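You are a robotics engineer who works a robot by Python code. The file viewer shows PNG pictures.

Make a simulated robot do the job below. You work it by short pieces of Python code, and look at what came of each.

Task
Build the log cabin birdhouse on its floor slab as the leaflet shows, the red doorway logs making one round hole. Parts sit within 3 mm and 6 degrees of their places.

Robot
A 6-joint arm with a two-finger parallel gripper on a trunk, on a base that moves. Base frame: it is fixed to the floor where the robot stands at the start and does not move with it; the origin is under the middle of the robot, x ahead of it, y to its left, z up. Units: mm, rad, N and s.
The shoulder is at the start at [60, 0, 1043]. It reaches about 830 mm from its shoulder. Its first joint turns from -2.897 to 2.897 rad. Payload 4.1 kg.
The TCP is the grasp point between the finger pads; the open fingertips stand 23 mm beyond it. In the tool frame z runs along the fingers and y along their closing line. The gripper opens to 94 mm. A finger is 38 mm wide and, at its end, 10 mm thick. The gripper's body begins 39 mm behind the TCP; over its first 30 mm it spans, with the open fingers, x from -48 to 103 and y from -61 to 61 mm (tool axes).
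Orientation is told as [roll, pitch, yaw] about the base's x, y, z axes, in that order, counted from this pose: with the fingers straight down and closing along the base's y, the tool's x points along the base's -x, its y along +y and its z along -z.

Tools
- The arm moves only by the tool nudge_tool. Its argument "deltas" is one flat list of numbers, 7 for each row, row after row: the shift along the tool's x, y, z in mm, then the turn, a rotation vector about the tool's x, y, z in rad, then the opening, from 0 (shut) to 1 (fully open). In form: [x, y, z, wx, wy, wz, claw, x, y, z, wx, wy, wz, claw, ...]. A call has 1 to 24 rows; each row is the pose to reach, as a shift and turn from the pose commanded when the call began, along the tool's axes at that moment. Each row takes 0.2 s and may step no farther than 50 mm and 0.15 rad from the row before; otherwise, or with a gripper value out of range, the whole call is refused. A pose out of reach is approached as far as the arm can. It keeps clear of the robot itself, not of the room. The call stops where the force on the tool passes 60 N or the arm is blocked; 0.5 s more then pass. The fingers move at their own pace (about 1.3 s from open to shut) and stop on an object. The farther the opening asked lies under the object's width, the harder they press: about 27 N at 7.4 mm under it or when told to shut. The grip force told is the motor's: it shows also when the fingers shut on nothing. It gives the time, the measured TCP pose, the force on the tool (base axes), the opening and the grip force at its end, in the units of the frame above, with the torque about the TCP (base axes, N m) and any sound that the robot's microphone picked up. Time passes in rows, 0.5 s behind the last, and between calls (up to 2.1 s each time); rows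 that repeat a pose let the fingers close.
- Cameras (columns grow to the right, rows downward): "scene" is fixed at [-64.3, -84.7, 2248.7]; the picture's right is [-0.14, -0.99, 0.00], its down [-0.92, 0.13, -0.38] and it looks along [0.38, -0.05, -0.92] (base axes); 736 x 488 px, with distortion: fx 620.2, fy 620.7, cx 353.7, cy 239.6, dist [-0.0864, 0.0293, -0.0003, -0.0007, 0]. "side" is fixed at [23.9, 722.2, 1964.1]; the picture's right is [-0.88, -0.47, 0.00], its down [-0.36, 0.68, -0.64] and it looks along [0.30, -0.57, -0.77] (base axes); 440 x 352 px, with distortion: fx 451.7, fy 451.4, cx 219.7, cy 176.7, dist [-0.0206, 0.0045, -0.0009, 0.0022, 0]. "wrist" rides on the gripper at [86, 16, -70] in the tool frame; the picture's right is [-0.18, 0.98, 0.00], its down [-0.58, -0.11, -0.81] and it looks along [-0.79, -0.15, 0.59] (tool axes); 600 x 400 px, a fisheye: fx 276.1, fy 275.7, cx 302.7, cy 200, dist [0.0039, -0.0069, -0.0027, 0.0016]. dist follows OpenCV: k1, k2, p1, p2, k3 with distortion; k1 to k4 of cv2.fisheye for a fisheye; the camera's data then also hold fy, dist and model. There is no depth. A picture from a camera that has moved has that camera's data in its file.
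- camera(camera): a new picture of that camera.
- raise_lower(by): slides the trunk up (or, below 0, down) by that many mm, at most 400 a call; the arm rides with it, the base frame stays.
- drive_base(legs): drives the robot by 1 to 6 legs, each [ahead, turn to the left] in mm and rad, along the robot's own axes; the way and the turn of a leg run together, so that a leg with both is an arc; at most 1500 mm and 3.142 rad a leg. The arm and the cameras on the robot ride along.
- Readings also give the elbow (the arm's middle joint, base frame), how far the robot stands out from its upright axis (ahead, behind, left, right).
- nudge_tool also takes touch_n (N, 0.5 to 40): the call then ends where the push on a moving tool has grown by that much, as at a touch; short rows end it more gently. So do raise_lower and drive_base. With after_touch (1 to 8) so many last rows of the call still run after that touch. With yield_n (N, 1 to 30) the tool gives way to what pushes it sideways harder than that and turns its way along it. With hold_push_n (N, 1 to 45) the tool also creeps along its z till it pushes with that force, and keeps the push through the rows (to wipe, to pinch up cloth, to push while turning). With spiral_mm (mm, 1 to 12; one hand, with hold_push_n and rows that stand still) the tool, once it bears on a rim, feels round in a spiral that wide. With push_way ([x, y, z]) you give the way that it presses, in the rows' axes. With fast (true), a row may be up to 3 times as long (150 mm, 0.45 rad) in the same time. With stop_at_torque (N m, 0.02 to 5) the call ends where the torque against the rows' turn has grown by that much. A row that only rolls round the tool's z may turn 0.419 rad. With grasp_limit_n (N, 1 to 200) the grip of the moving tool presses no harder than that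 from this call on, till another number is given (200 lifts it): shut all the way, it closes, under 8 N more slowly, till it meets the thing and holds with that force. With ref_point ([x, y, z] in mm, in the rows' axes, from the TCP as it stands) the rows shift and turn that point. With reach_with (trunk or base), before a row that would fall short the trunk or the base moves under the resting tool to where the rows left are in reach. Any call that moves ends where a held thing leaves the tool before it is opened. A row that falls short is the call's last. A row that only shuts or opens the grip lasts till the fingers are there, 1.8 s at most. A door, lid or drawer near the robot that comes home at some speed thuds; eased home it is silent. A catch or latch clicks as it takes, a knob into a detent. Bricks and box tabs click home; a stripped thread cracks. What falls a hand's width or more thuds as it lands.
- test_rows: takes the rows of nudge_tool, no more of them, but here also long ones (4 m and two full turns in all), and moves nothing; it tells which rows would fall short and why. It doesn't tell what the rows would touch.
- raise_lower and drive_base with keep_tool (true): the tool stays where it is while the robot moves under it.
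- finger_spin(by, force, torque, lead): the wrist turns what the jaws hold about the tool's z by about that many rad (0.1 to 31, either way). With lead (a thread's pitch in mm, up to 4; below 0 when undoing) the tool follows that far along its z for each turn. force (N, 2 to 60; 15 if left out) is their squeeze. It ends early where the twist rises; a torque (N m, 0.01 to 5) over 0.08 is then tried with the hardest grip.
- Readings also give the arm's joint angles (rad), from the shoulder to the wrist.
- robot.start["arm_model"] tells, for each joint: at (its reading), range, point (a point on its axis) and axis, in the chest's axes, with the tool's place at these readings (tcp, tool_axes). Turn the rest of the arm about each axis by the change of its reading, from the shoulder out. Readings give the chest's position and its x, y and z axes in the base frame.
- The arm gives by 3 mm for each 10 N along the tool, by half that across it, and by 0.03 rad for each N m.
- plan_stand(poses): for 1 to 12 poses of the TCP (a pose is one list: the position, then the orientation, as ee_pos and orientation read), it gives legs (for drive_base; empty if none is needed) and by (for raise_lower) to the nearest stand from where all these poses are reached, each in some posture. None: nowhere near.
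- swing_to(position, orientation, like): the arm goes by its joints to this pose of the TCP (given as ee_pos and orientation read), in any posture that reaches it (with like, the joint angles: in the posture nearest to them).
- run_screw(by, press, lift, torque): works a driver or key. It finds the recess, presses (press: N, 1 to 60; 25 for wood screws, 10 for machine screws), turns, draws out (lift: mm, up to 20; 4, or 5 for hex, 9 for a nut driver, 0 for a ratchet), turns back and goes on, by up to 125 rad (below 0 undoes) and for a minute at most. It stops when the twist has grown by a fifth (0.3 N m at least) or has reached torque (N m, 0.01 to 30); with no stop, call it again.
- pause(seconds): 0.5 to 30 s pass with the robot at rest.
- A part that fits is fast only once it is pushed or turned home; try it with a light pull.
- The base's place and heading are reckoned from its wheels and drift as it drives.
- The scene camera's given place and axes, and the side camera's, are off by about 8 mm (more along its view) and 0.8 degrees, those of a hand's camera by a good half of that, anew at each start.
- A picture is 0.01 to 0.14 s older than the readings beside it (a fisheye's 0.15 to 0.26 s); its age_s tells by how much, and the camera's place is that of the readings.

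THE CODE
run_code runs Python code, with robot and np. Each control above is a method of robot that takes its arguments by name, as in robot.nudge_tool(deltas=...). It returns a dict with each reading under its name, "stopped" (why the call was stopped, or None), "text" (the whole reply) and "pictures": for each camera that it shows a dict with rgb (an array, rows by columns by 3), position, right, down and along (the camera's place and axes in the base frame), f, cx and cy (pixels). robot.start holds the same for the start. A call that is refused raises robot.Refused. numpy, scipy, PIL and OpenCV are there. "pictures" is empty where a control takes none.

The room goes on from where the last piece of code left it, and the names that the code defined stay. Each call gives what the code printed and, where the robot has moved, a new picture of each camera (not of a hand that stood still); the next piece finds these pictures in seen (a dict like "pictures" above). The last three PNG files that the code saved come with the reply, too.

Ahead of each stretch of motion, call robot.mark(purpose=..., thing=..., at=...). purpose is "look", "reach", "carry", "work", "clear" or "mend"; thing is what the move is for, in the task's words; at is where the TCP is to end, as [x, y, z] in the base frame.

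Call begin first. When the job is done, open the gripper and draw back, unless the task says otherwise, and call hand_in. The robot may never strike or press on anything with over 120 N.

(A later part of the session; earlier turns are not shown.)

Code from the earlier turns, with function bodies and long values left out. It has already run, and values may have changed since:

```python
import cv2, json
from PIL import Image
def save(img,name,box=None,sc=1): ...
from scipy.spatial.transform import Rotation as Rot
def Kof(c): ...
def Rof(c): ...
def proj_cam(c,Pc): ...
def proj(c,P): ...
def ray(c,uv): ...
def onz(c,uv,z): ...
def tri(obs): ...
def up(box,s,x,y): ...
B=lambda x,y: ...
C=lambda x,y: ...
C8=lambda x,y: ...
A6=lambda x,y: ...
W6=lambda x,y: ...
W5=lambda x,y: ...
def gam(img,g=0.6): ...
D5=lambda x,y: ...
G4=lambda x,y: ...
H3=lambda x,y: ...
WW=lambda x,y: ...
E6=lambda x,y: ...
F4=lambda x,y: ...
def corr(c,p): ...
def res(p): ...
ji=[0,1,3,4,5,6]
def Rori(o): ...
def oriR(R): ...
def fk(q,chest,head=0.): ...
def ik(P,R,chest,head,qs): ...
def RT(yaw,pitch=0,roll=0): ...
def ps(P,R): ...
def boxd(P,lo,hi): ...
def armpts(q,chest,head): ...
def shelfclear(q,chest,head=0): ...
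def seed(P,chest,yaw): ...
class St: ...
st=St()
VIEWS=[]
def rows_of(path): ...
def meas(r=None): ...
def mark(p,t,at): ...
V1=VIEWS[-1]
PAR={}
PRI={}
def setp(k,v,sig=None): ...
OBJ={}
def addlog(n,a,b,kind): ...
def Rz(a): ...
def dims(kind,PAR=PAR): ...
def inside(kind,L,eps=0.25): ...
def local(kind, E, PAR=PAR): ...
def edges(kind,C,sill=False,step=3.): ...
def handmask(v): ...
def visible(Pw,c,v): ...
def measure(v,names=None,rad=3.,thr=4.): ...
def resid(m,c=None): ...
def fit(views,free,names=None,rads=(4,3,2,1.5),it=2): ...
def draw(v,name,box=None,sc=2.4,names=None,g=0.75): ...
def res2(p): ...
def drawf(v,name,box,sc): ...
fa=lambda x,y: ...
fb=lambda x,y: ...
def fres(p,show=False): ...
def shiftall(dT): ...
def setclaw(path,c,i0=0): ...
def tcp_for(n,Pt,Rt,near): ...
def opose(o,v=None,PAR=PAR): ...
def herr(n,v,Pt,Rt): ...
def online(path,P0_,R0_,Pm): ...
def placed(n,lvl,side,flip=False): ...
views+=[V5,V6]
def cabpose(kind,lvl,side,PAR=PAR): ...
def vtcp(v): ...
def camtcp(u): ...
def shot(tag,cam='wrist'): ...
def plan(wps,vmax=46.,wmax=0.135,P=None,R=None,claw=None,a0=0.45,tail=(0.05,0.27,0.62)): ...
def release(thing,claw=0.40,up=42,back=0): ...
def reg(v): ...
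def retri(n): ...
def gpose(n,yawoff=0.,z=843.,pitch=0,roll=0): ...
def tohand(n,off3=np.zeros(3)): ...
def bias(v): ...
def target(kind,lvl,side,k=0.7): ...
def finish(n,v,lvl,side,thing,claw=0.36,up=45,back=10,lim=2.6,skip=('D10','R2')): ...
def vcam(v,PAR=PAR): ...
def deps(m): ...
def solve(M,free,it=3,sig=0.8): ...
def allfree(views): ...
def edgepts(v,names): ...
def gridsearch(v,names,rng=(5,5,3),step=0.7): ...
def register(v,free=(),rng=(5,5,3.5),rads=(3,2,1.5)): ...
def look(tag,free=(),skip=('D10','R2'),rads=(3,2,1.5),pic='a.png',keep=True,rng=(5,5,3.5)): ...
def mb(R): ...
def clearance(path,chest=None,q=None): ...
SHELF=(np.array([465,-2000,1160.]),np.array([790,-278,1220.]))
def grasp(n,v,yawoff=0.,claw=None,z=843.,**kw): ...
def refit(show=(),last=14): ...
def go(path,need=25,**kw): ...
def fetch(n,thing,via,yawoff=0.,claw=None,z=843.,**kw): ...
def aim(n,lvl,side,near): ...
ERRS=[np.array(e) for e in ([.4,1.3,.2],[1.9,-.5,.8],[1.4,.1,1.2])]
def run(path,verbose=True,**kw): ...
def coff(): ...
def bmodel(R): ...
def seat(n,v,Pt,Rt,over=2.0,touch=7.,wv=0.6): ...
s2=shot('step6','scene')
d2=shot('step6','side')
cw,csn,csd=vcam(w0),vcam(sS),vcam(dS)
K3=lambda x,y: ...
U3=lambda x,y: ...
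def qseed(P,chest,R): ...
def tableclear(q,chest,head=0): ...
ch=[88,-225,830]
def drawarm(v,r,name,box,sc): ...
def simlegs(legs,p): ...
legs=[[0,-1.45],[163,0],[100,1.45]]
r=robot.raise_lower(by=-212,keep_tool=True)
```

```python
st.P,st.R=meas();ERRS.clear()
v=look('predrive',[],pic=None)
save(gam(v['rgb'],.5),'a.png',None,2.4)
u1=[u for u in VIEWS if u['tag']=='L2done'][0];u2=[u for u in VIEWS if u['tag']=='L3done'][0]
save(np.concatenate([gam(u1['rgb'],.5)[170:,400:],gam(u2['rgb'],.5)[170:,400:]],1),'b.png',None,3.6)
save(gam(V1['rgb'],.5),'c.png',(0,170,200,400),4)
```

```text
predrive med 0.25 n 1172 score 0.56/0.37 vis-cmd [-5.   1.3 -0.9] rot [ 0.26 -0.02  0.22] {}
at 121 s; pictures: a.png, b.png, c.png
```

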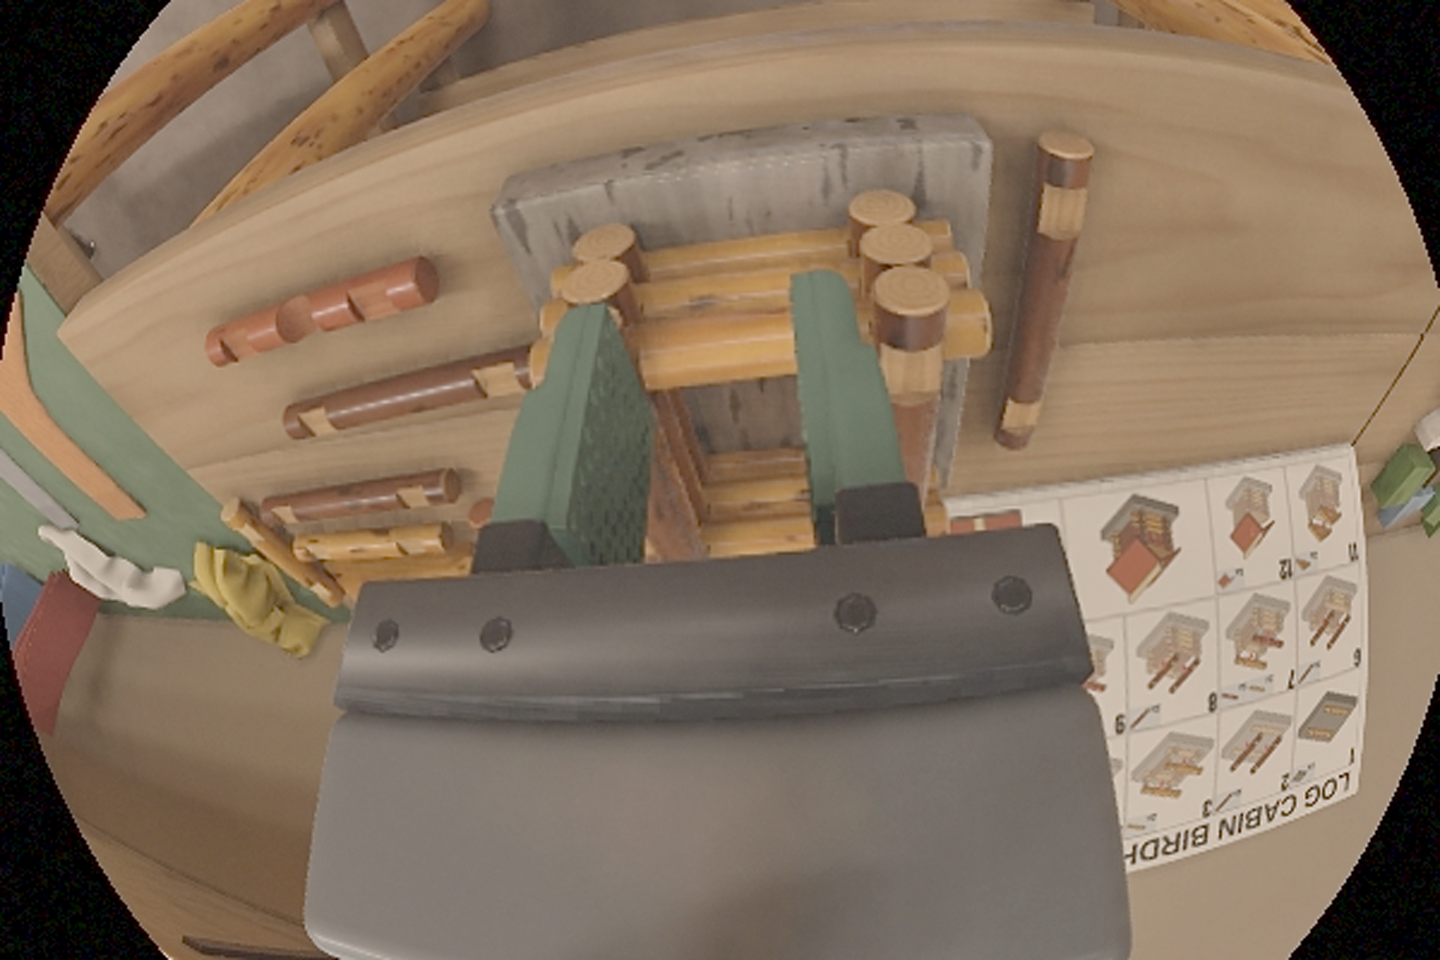

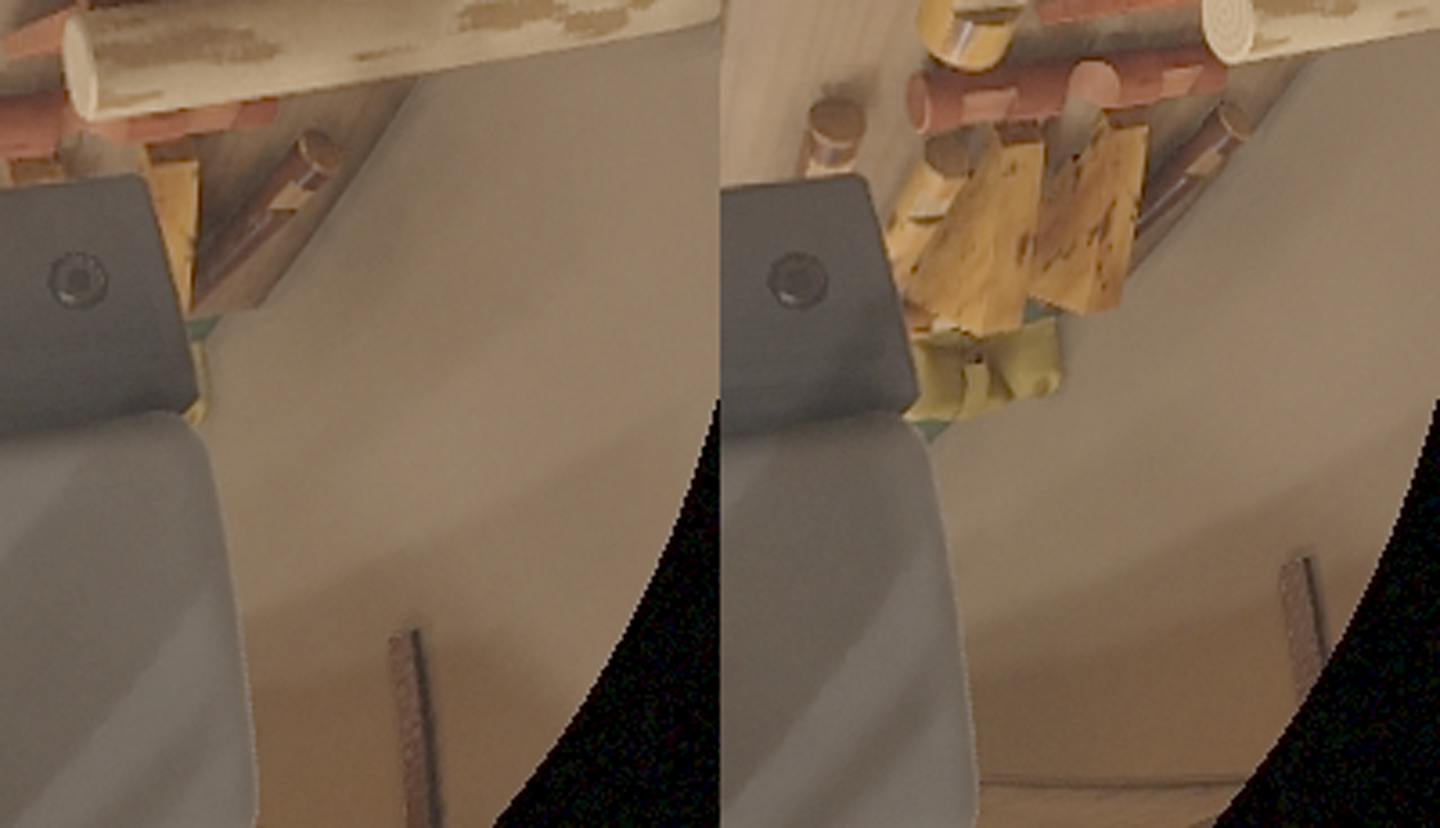

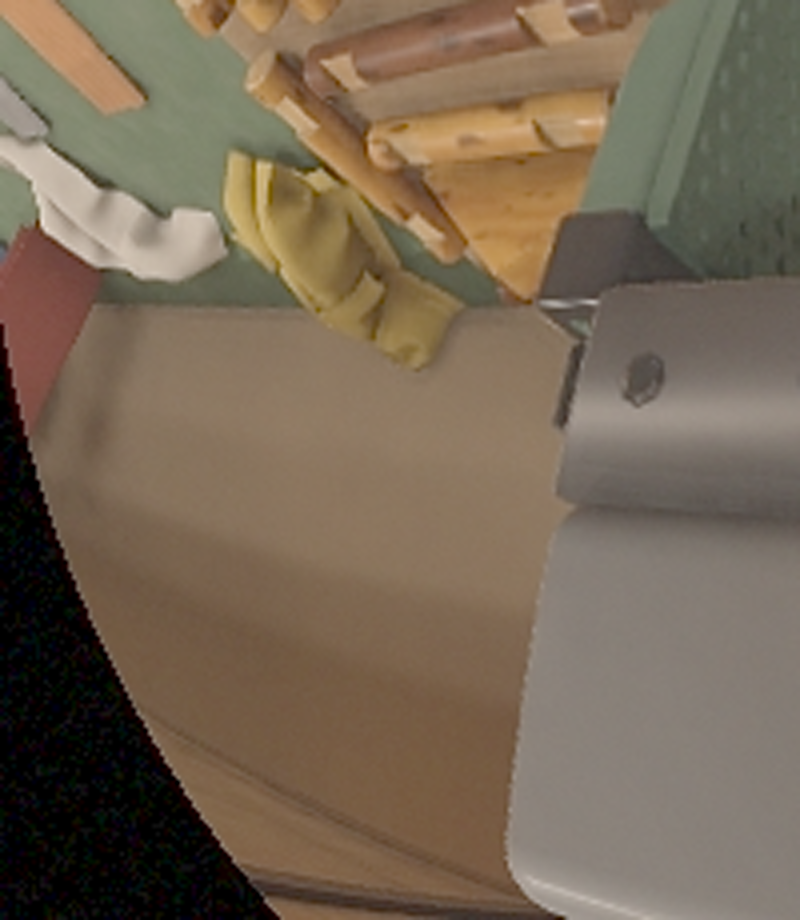

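```python
print('bracket foot',tri([(vcam(u1),up((400,170),3.6,404,632)),(vcam(u2),up((400,170),3.6,1295-720,560))]))
print('bracket tip',onz(vcam(v),[WW(183,938),WW(300,952)],1160).round(0), onz(vcam(V1),[up((0,170),4,260,885),up((0,170),4,500,912)],1160).round(0))
print('low shelf corner',tri([(vcam(v),WW(420,95)),(cw,U3(372,149))]), [onz(vcam(v),[WW(640,20),WW(430,92)],z).round(0).tolist() for z in (100,150,200)])
print('shelf/wall',onz(vcam(v),[WW(130,835),WW(300,905)],1163).round(0))
```

```text
bracket foot (array([ 767.742, -497.501, 1037.533]), [array([-0. , -0.2]), array([0. , 0.2])])
bracket tip [[ 499. -514. 1160.]
 [ 619. -514. 1160.]] [[ 551. -490. 1160.]
 [ 698. -497. 1160.]]
low shelf corner (array([ 377.43 , -515.941,  295.104]), [array([ 0.1, -1.1]), array([-0.1,  1. ])]) [[[415.0, -264.0, 100.0], [429.0, -606.0, 100.0]], [[403.0, -256.0, 150.0], [417.0, -580.0, 150.0]], [[392.0, -247.0, 200.0], [405.0, -553.0, 200.0]]]
shelf/wall [[  897. -1266.  1163.]
 [  934.  -830.  1163.]]
at 121 s; pictures: none, as the robot has not moved
```

```python
r=robot.drive_base(legs=legs);st.r=r;print(r['text'])
```

```text
time_s: 129.1
ee_pos: [378.8, -333.5, 984.6]
orientation: [-0.002, 0.0, 0.016]
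contact_force: [-0.7, 1.1, 0.6]
ft_torque: [-0.02, -0.02, -0.02]
grip_width: 34.3
grip_force: 0.1
joint angles: [0.48, -0.365, 0.0, 1.969, -0.002, 1.536, -0.485]
elbow: [78.8, -179.5, 1138.3]
trunk travel left (down, up): [-263.0, 327.0]
robot x, y, heading: [89.9, -215.3, 0.013]
stands out: [341.0, 256.0, 268.0, 268.0]
chest position: [86.8, -215.4, 833.2]
chest axes: [[0.9999, 0.0109, -0.0001], [-0.0109, 0.9999, 0.0], [0.0001, 0.0, 1.0]]
at 129 s; pictures: scene, wrist, side
```

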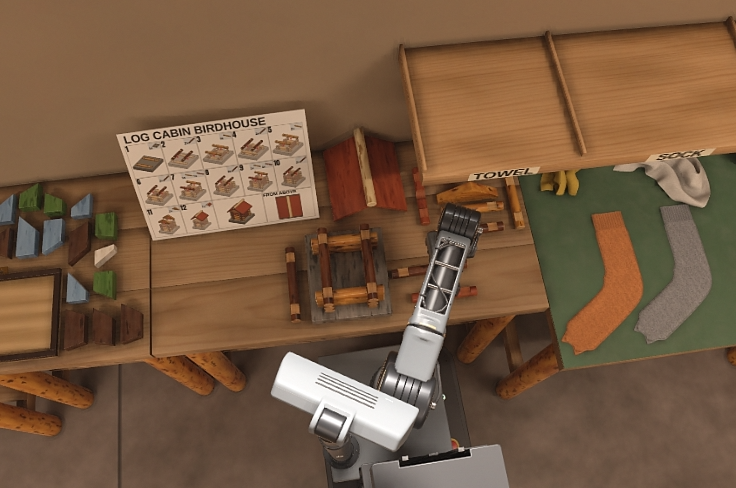

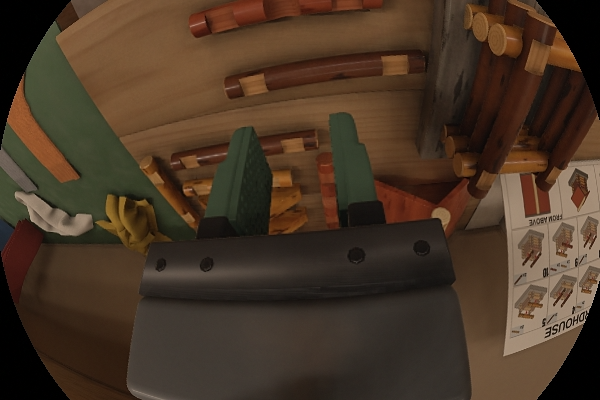

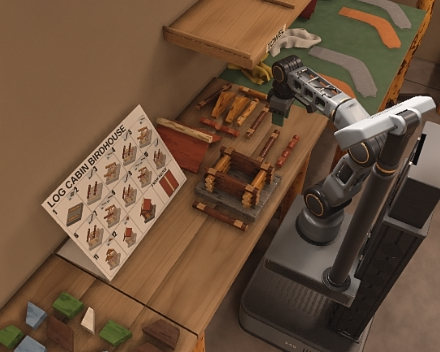

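```python
st.P,st.R=meas();ERRS.clear()
FRAME='fr';setp('fr',np.zeros(6),[15,15,1.5,.002,.002,.03])
v=reg(shot('postdrive'));v['skip']=('D10','R2')
nm=[n for n in v['objs'] if n not in v['skip']]
best=[]
for a in np.arange(-.03,.031,.006):
    PAR['fr'][:]=0;PAR['fr'][5]=a;d,s1,s0=gridsearch(v,nm,(14,14,1.1),1.0);best.append((s1,a,d))
best.sort(key=lambda x:-x[0]);print(best[:3])
PAR['fr'][:3]=-best[0][2];PAR['fr'][5]=best[0][1]
print(fit([v],['fr'],rads=(4,3,2,1.5),it=3)[:3],PAR['fr'])
draw(v,'a.png',(0,0,600,300),2.4)
```

```text
[(np.float64(0.5671603305218383), np.float64(-6.938893903907228e-18), array([2., 3., 0.])), (np.float64(0.5638104872508772), np.float64(0.0059999999999999915), array([3., 3., 0.])), (np.float64(0.528811658769889), np.float64(-0.006000000000000005), array([1., 2., 1.]))]
({'fr': array([0.094, 0.061, 0.1  , 0.   , 0.001, 0.   ])}, np.float64(0.21156770892593715), 1275) [-2.251 -2.539 -0.353  0.002 -0.001  0.003]
at 129 s; pictures: a.png
```

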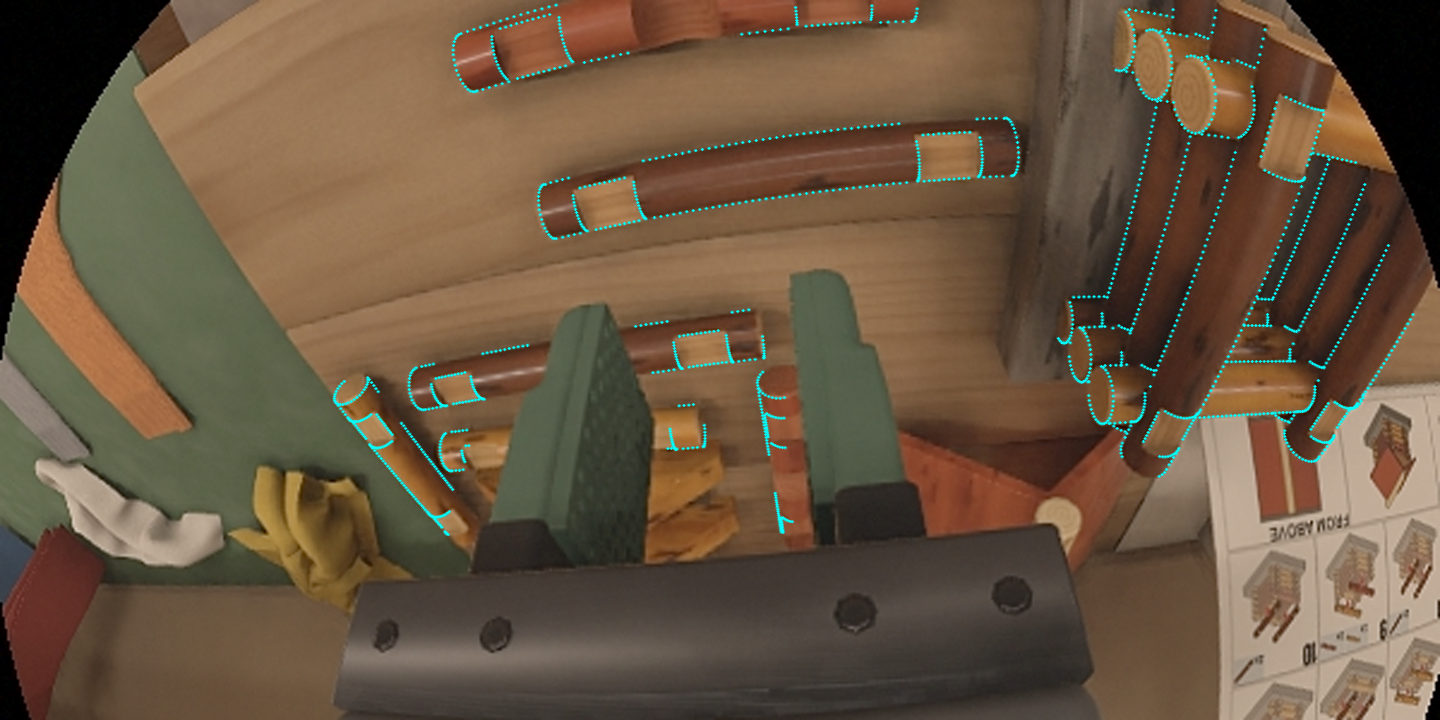

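```python
PRI['fr']=(np.zeros(6),np.array([8,8,1.5,.002,.002,.01]));views.append(v)
def froff(P):
    f=PAR['fr'];return f[:3]+np.cross(f[3:],P-np.array([420,-120,850.]))
def bmodel(R,P=None): return mb(R)+coff()*[1,1,0.7]+froff(st.P if P is None else P)
def gpose(n,yawoff=0.,z=843.,pitch=0,roll=0):
    P,R=opose(OBJ[n]);return np.array([P[0],P[1],z]),RT(PAR[n][2]+yawoff-PAR['fr'][5],pitch,roll)
def aim(n,lvl,side,near):
    Pt,Rt=target(OBJ[n]['kind'],lvl,side);T,R=tcp_for(n,Pt,Rt,near);R=Rot.from_rotvec(-PAR['fr'][3:]).as_matrix()@R
    return T-bmodel(R,T),R,Pt,Rt
SHELF=(np.array([466,-2000,1159.]),np.array([790,-278,1220.]))
G,Rg=gpose('R2');G=G-bmodel(Rg,G)
mark('reach','red doorway log',G)
path=plan([([425,G[1],895],Rg,None),([500,G[1],875],Rg,None),(G+[-18,0,29],Rg,None)])
print(clearance(path)[:2]);r=go(path,need=12)
v=look('R2hover',['R2'],skip=('D10',),pic=None)
draw(v,'a.png')
```

```text
([40, 43, 51, 50, 39, 28, 22, 20, 19], np.float64(0.0))
n 9 t 131.2 stop None pos [ 586.4 -330.3  874.3] err [0.5 0.3 1.7] [-0.29 -0.17  0.08] F [0.1, -0.1, -1.1] w 34.3 0.1 chest 833.2 []
R2hover med 0.24 n 480 score 0.52/0.31 vis-cmd [-6.3  0.4  1.8] rot [-0.02 -0.17  0.2 ] {'R2': [599.339, -330.414, -0.019]}
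at 131 s; pictures: scene, wrist, side, a.png
```

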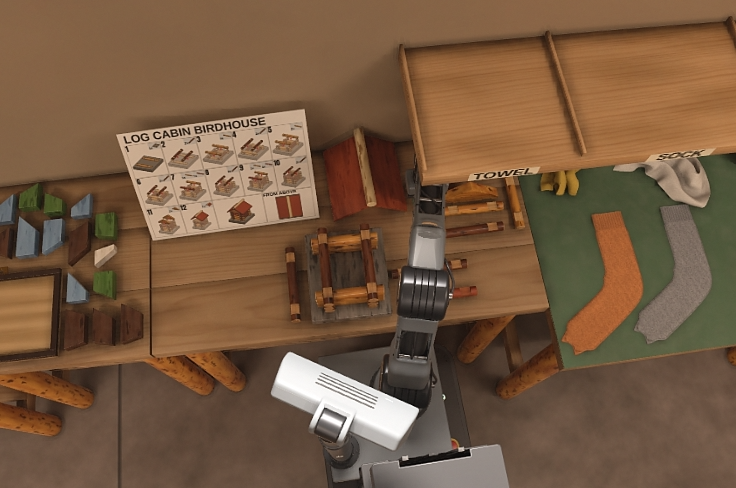

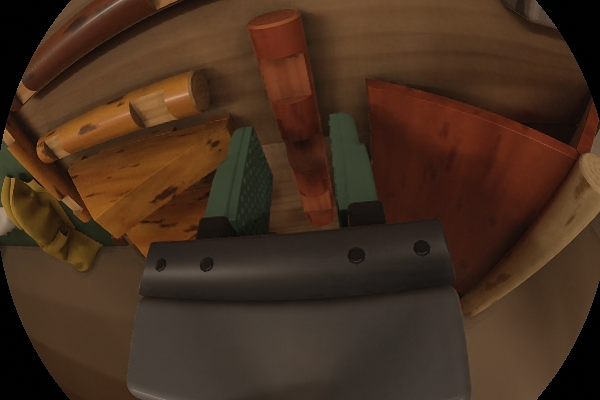

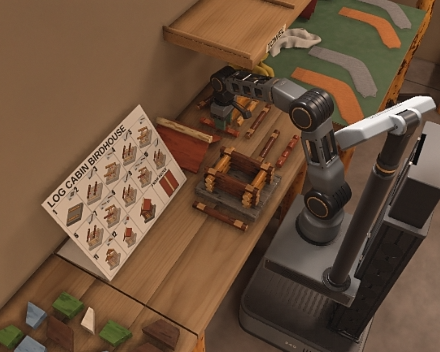

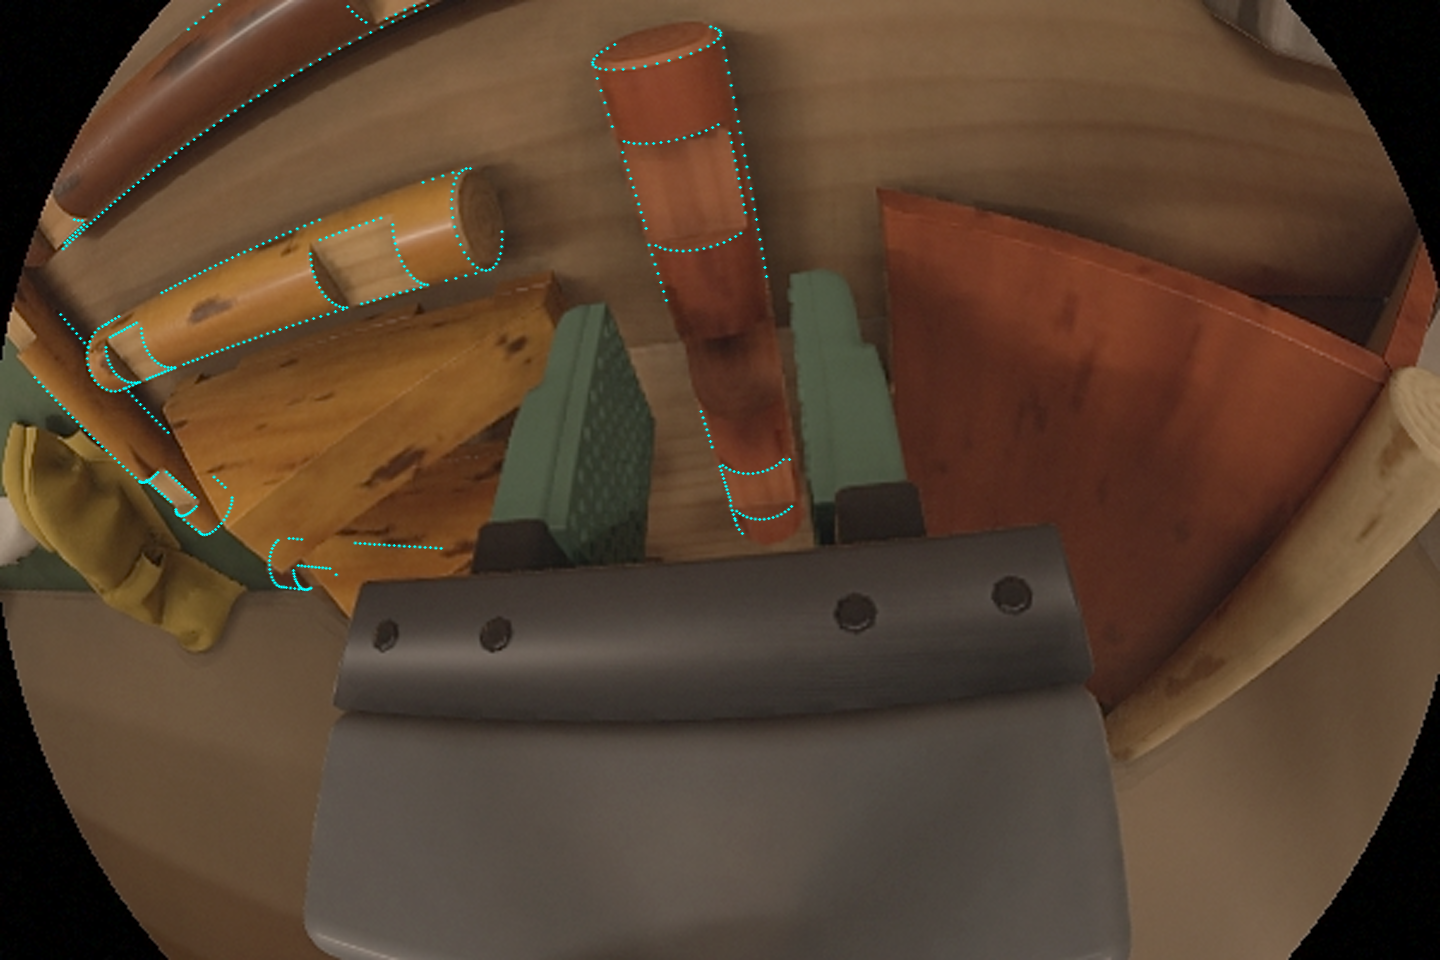

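```python
def grasp(n,v,yawoff=0.,claw=None,z=843.,h=24,**kw):
    G,Rg=gpose(n,yawoff,z,**kw);b=0.6*bias(v)+0.4*bmodel(Rg,G);b[2]=min(max(b[2],-1),0.7);G=G-b
    path=plan([(G-Rg[:,2]*h,Rg,claw),(G,Rg,None)],vmax=30,tail=(.15,.55))
    r=run(path+[(G,Rg,0.0)]);hk=tohand(n,b)
    assert 19<r['grip_width']<24.5
    return G,hk
VR2=v
refit(['fr','R2','L5','D9','L4'])
G,hk=grasp('R2',v,h=22)
T,R,Pt,Rt=aim('R2',6,-1,RT(-1.57))
mark('carry','red doorway log',T)
path=plan([(G+[-6,0,24],st.R,None),([500,G[1],876],st.R,None),([392,-335,900],RT(-0.3),None),([352,-295,962],RT(-0.95),None),([T[0],T[1]-55,T[2]+42],R,None),(T+[0,-3,29],R,None),(T+[0,0,17],R,None)])
print(clearance(path)[:2])
RS5=('D10','L4','L5','D9')
r=go(path,need=12);v=look('R2over',[hk],skip=RS5);print(herr('R2',v,Pt,Rt),bmodel(R))
```

```text
fr [-3.341 -2.809 -0.275  0.    -0.     0.003] [1.035 0.995 0.804 0.001 0.001 0.002]
R2 [ 599.184 -330.804   -0.018] [0.616 0.62  0.003]
L5 [ 547.873 -453.803    1.554] [0.681 0.682 0.002]
D9 [ 490.164 -428.394    1.588] [0.631 0.627 0.002]
L4 [ 558.902 -565.366   -0.01 ] [0.813 0.817 0.003]
n 5 t 133.0 stop None pos [ 605.5 -330.7  843. ] err [ 0.7 -0.3  0.7] [-0.18 -0.17 -0.12] F [-0.5, 1.0, -0.4] w 22.9 27.1 chest 833.2 []
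([23, 24, 36, 47, 56, 66, 67, 68, 69, 70, 71, 71, 74, 84, 101, 128, 150, 154, 155], np.float64(0.0))
n 19 t 135.7 stop None pos [ 353.1 -294.   964.1] err [   3.2 -175.7   13.5] [ 0.01 -0.19 36.84] F [0.1, 0.0, -0.6] w 22.8 27.1 chest 833.2 ["out of reach, approached as far as the arm can: row 11 (row 11: the arm would meet the robot's body; short by 4.0 mm and 0.035 rad)"]
R2over med 0.20 n 386 score 0.54/0.32 vis-cmd [  -0.5 -176.9   12.4] rot [-0.12 -0.24 37.17] {'h_R2_47': [2.521, -0.252, 14.811, 0.0, 0.002, -0.001]}
(array([  0.056, 174.738, -29.166]), array([ 0.001,  0.004, -0.647]), array([ 347.856, -293.274,  948.241])) [ -1.321 -44.197   2.501]
at 136 s; pictures: scene, wrist, side, a.png
```

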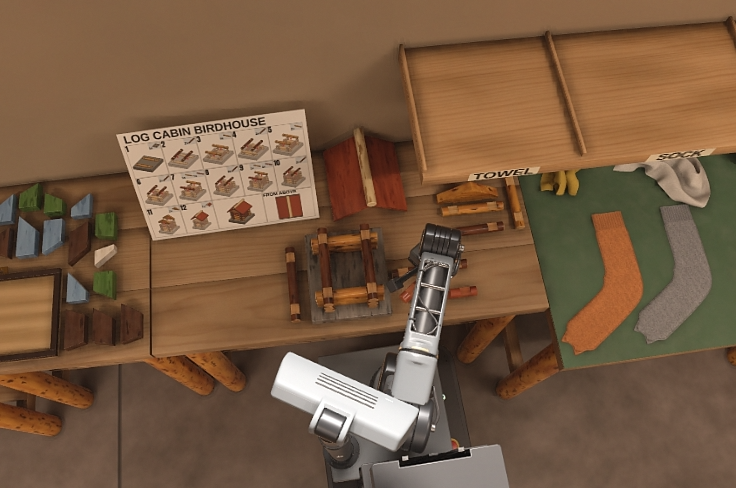

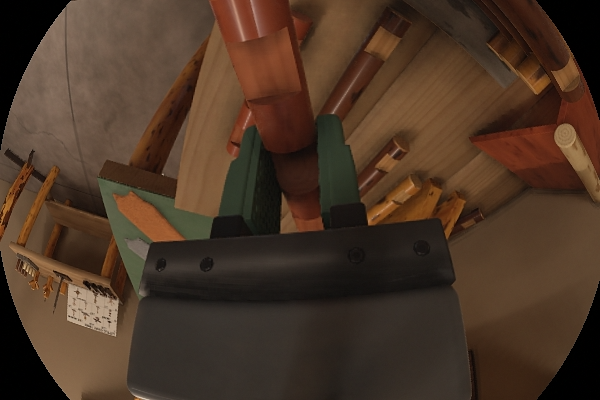

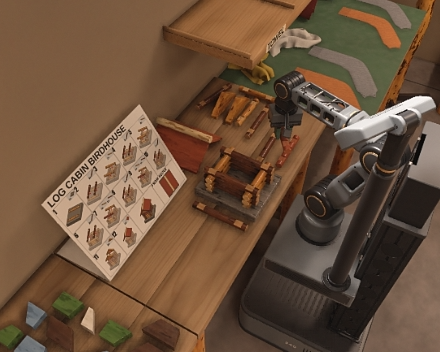

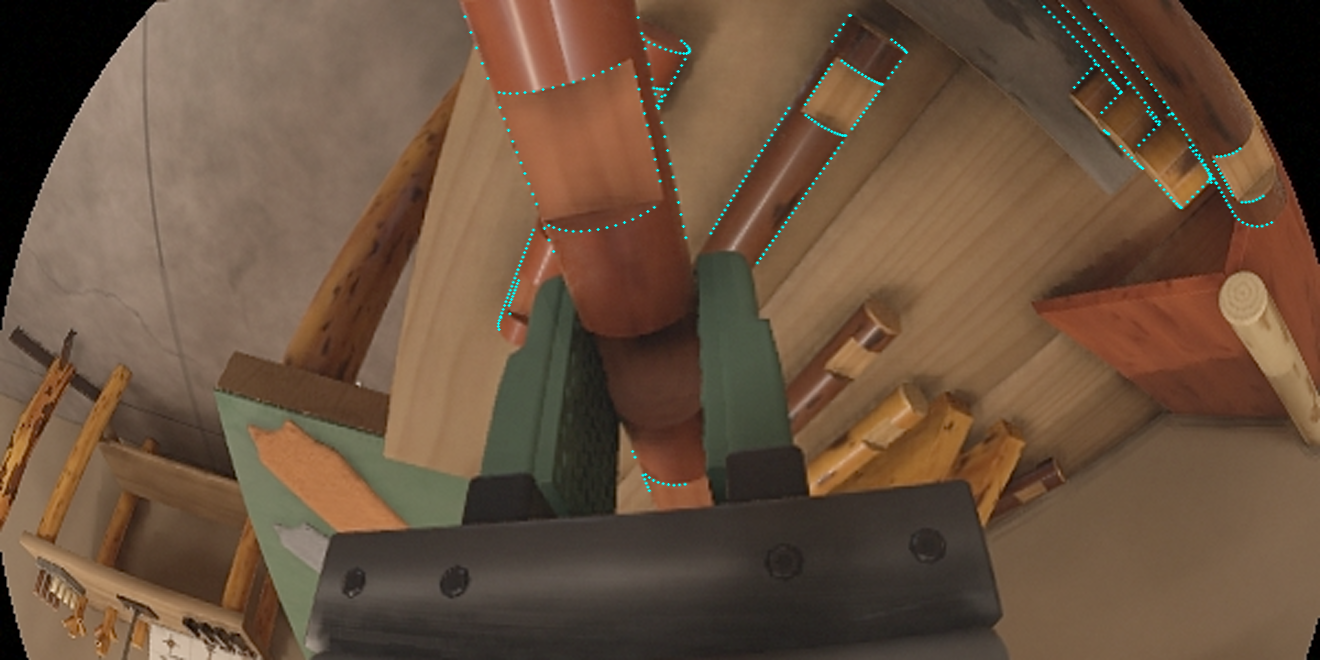

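```python
print(st.r['text'])
st.P,st.R=meas();st.claw=0.;ERRS.clear();v['cmd']=(st.P.copy(),st.R.copy())
def test(path):
    return robot.test_rows(deltas=rows_of(path))['text']
T,R,Pt,Rt=aim('R2',6,-1,RT(-1.57));print(T)
for xm in (365,380,400):
    path=plan([([xm,-245,972],RT(-1.25),None),([T[0]+(xm-350)*.4,T[1]-50,T[2]+42],R,None),(T+[0,-3,29],R,None),(T+[0,0,17],R,None)])
    print(xm,clearance(path)[0],test(path+[(T,R,0)]))
for z in (960,1000,1050,1100): print(z,test(path+[(np.r_[T[:2],z],R,0)]))
```

```text
time_s: 135.7
ee_pos: [353.1, -294.0, 964.1]
orientation: [0.003, -0.001, -0.951]
contact_force: [0.1, 0.0, -0.6]
ft_torque: [0.02, 0.0, 0.0]
grip_width: 22.8
grip_force: 27.1
joint angles: [0.379, -0.501, 0.0, 2.131, 0.002, 1.508, 0.583]
elbow: [38.3, -171.6, 1126.6]
out of reach, approached as far as the arm can: row 11 (row 11: the arm would meet the robot's body; short by 4.0 mm and 0.035 rad)
joints allow a turn about the tool's z of: [2.269, -3.491]
trunk travel left (down, up): [-263.0, 327.0]
robot x, y, heading: [89.9, -215.3, 0.013]
stands out: [320.0, 256.0, 268.0, 268.0]
chest position: [86.7, -215.4, 833.2]
chest axes: [[0.9999, 0.0109, 0.0], [-0.0109, 0.9999, -0.0001], [0.0, 0.0001, 1.0]]
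[ 350.5   -120.787  934.173]
365 [66, 60, 62, 75, 95, 125, 148, 152, 153] would fall short: row 2, 3, 4, 5, 6, 7, 8, 9, 10 (row 2: the arm would meet the robot's body; short by 15.0 mm and 0.087 rad; another posture of the arm reaches the last pose; with reach_with the robot looks for a place from which the rows are in reach)
380 [61, 48, 48, 64, 89, 123, 148, 152, 153] would fall short: row 6, 7, 8, 9, 10 (row 6: the arm would meet the robot's body; short by 21.0 mm and 0.035 rad; another posture of the arm reaches the last pose; with reach_with the robot looks for a place from which the rows are in reach)
400 [54, 32, 31, 52, 82, 121, 147, 152, 153] every row is in reach
960 every row is in reach
1000 every row is in reach
1050 every row is in reach
1100 every row is in reach
at 136 s; pictures: scene, wrist, side
```

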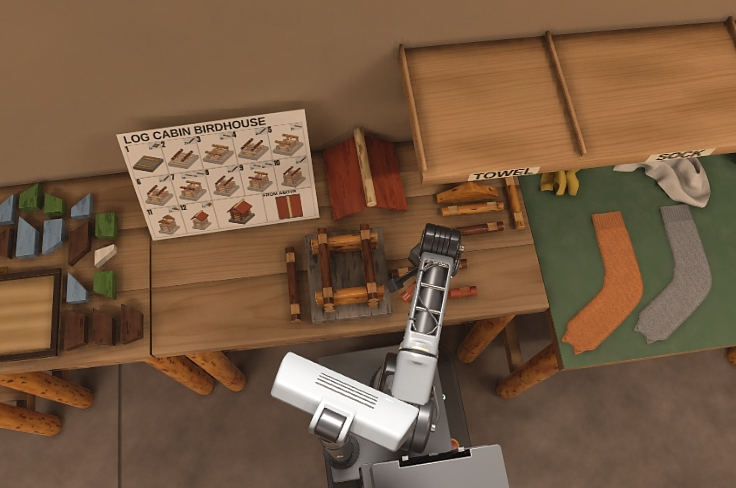

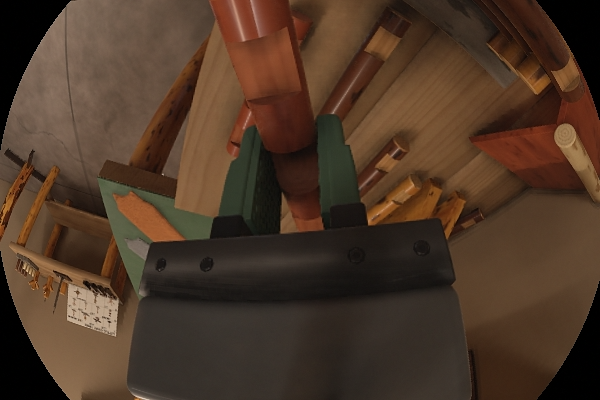

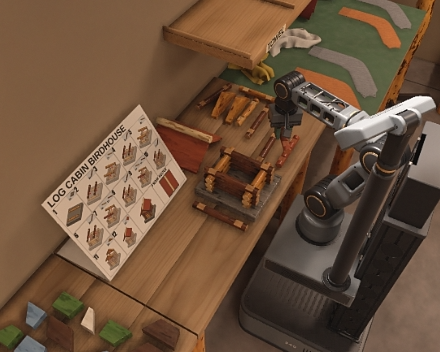

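```python
path=plan([([400,-245,972],RT(-1.25),None),([T[0]+22,T[1]-45,T[2]+42],R,None),(T+[1,-3,29],R,None),(T+[0,0,17],R,None)])
ch=st.r['chest position'];qs=clearance(path+[(T,R,0)])[2];print([fk(q,ch,.011)[2][2].round(0).tolist() for q in qs])
for dx in (-3,-6,-10,-15): print(dx,test(path+[(T+[dx,0,17],R,0),(T+[dx,0,-2],R,0)]))
```

```text
[[45.0, -182.0, 1129.0], [60.0, -196.0, 1135.0], [64.0, -205.0, 1136.0], [55.0, -214.0, 1134.0], [45.0, -228.0, 1130.0], [41.0, -247.0, 1127.0], [42.0, -261.0, 1126.0], [43.0, -263.0, 1126.0], [43.0, -263.0, 1126.0], [43.0, -262.0, 1126.0]]
-3 every row is in reach
-6 every row is in reach
-10 would fall short: row 10, 11 (row 10: the arm would meet the robot's body; short by 4.0 mm and 0.0 rad; the last pose is in reach with the trunk moved by 50.0 mm; with reach_with the robot looks for a place from which the rows are in reach)
-15 would fall short: row 10, 11 (row 10: the arm would meet the robot's body; short by 8.0 mm and 0.0 rad; the last pose is in reach with the trunk moved by -100.0 mm; with reach_with the robot looks for a place from which the rows are in reach)
at 136 s; pictures: scene, wrist, side
```

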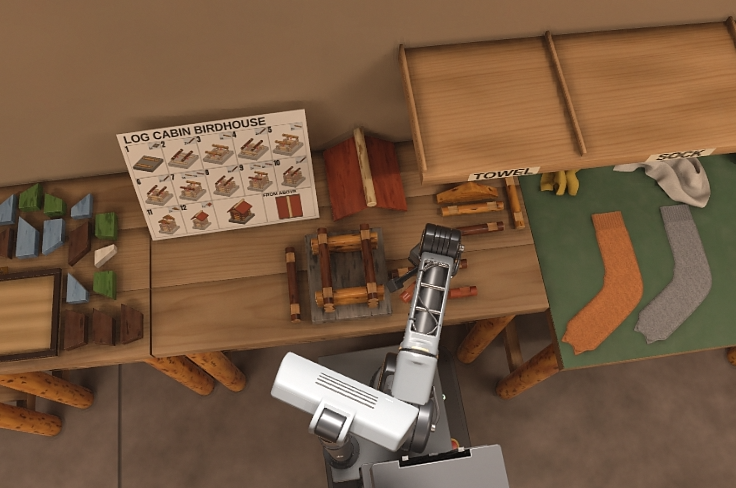

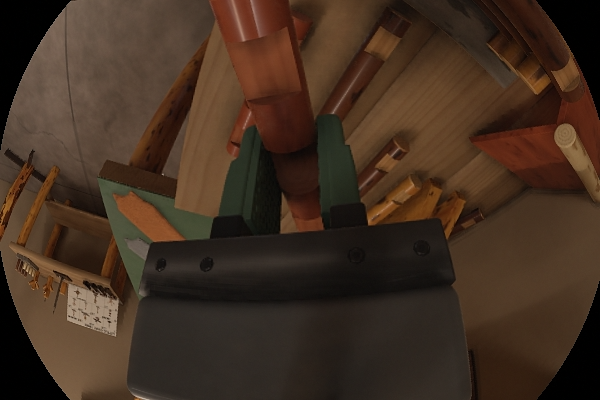

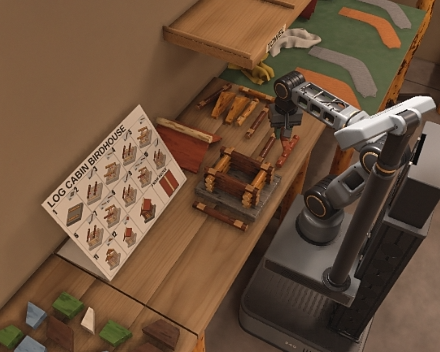

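```python
def go(path,need=20,**kw):
    cl=clearance(path)
    assert min(cl[0])>need and cl[1]<1,cl[:2]
    assert len(path)<=24,len(path)
    t=test(path);assert t.startswith('every row'),t
    r=run(path,**kw)
    assert 'out of reach' not in r['text']
    return r
mark('carry','red doorway log',T)
path=plan([([400,-245,972],RT(-1.25),None),([T[0]+26,T[1]-42,T[2]+42],R,None),(T+[2,-3,29],R,None),(T+[0,0,17],R,None)])
r=go(path);v=look('R2over',[hk],skip=RS5);print(herr('R2',v,Pt,Rt),bmodel(R))
```

```text
n 9 t 137.9 stop None pos [ 351.1 -119.5  947.5] err [ 0.6  1.3 -3.7] [-0.07  0.06 -0.27] F [0.0, -0.3, -0.2] w 22.8 26.9 chest 833.2 []
R2over med 0.31 n 525 score 0.51/0.29 vis-cmd [-2.3  1.6 -2.2] rot [-0.09 -0.11  0.04] {'h_R2_47': [2.62, -0.211, 14.669, 0.0, 0.003, -0.001]}
(array([ -0.212,  -1.907, -15.22 ]), array([0.001, 0.002, 0.003]), array([ 348.124, -116.63 ,  934.296])) [-2.093  0.394 -1.568]
at 138 s; pictures: scene, wrist, side, a.png
```

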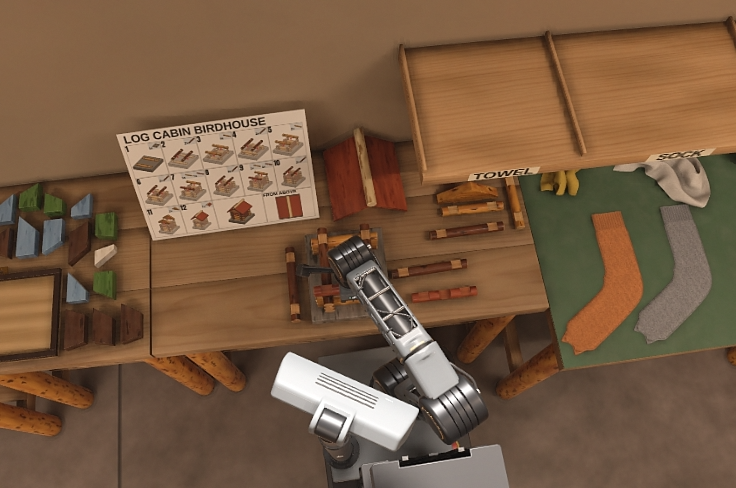

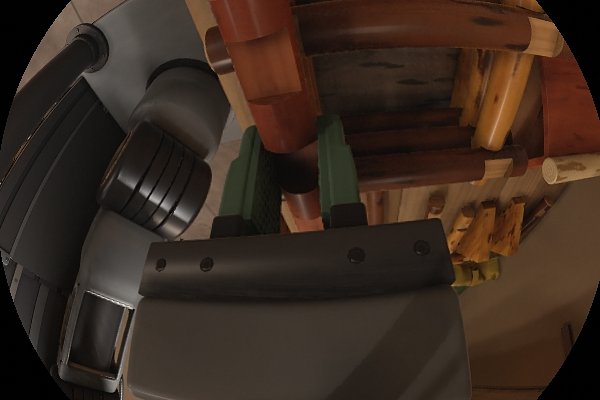

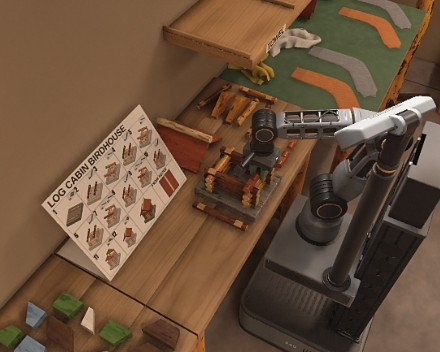

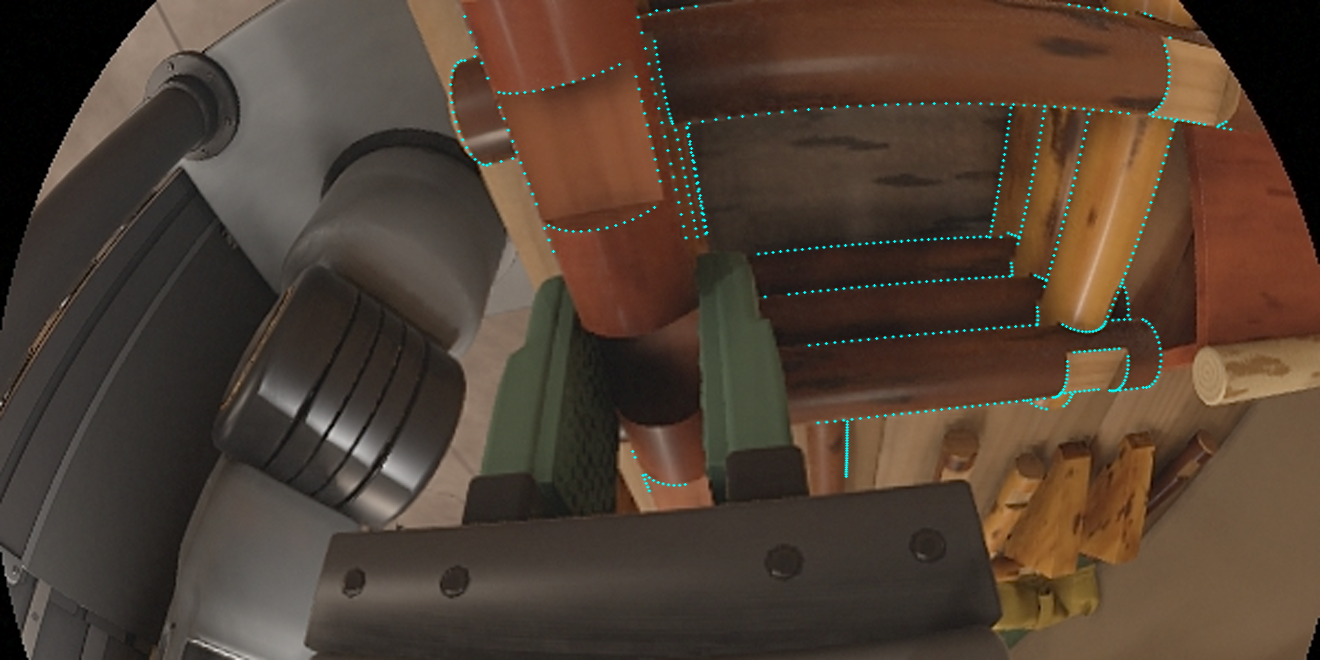

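```python
v=finish('R2',v,6,-1,'red doorway log',claw=0.37,back=4,skip=RS5)
refit(['fr','mount','c_R2','c_D2','c_D3'])
```

```text
n 7 t 139.5 stop None pos [ 350.7 -122.3  934.1] err [ 0.5 -0.1  0.4] [-0.04 -0.02 -0.38] F [0.2, 0.6, 5.9] w 22.8 26.5 chest 833.3 []
shift [ -0.3  -1.4 -15.5] rot [0.03 0.08 0.11] z above seat -1.6 tq [-0.01, -0.01, -0.01]
R2seat med 0.33 n 460 score 0.50/0.29 vis-cmd [-2.7  0.4 -0.2] rot [-0.16 -0.04 -0.08] {}
seat err [0.5 0.7 0.3] [ 0.08 -0.04  0.17]
n 5 t 141.7 stop None pos [ 350.7 -116.1  976.9] err [ 0.3  2.1 -1.8] [-0.1  -0.02 -0.38] F [0.0, 0.0, -0.7] w 34.5 0.1 chest 833.2 []
R2done med 0.29 n 621 score 0.52/0.30 vis-cmd [-2.5  0.8 -2.5] rot [-0.11 -0.08 -0.08] {'c_R2': [-0.257, 0.533, 0.143, -0.0, -0.002, -0.001]}
fr [-3.019 -3.033 -0.585 -0.001  0.     0.004] [0.686 0.68  0.592 0.001 0.001 0.001]
mount [3.674 0.929 0.01  0.    0.001 0.   ] [0.708 0.455 0.299 0.003 0.002 0.002]
c_R2 [-0.102  0.438  0.195  0.    -0.001 -0.001] [0.244 0.146 0.348 0.015 0.003 0.002]
c_D2 [ 0.321  0.535  0.041  0.001 -0.     0.001] [0.116 0.109 0.236 0.012 0.001 0.001]
c_D3 [ 0.419  0.679  0.151  0.004  0.001 -0.   ] [0.089 0.101 0.225 0.006 0.001 0.001]
at 142 s; pictures: scene, wrist, side, a.png
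```

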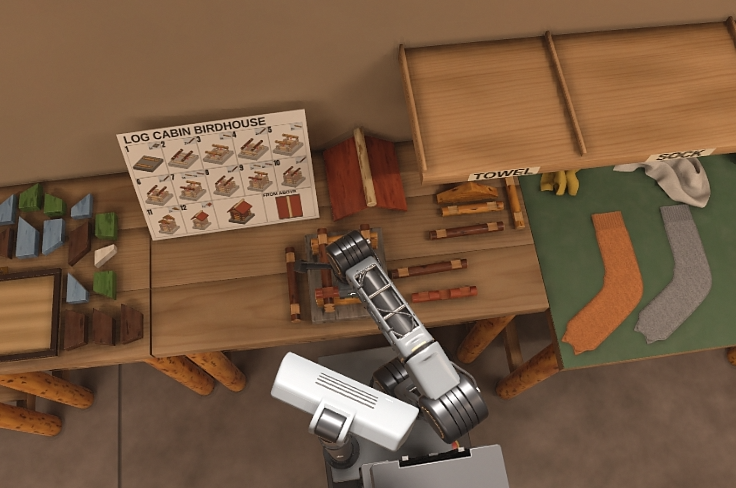

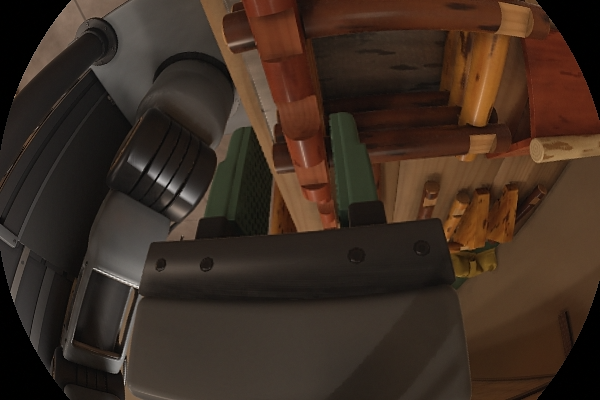

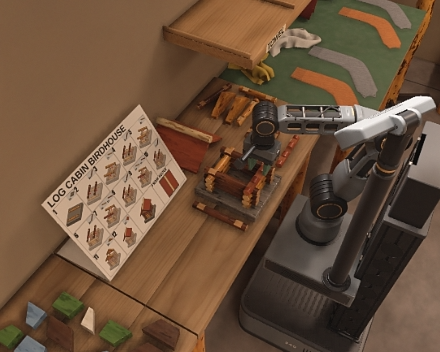

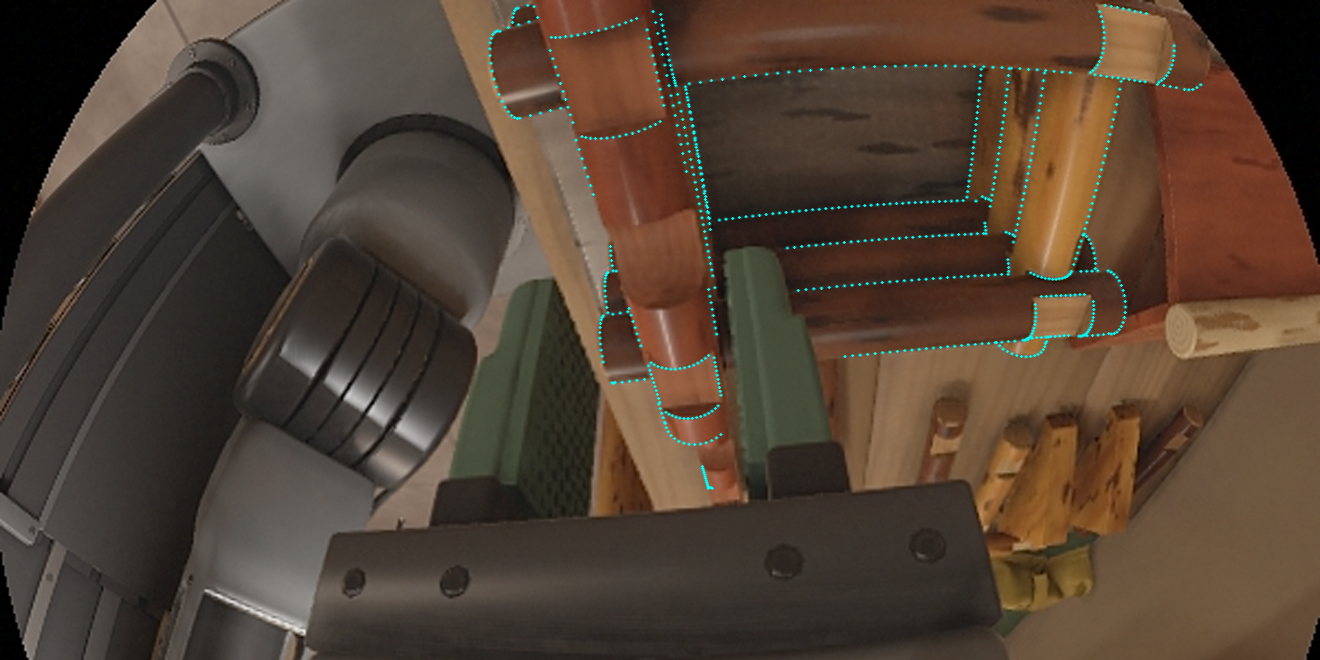

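```python
VD=v;VP=[u for u in VIEWS if u['tag']=='R2over'][0];VQ=[u for u in VIEWS if u['tag']=='D3done'][0]
save(gam(VR2['rgb'],.6),'a.png',(40,95,250,270),6.5)
save(gam(VD['rgb'],.6),'b.png',(440,170,560,270),10)
s3=shot('step7','scene');d3=shot('step7','side')
save(np.concatenate([cv2.resize(gam(s3['rgb'],.6)[172:222,428:528],None,fx=12,fy=12,interpolation=cv2.INTER_CUBIC),cv2.resize(gam(d3['rgb'],.6)[78:132,190:270],None,fx=15,fy=15,interpolation=cv2.INTER_CUBIC)],0),'c.png')
```

```text
at 142 s; pictures: a.png, b.png, c.png
```

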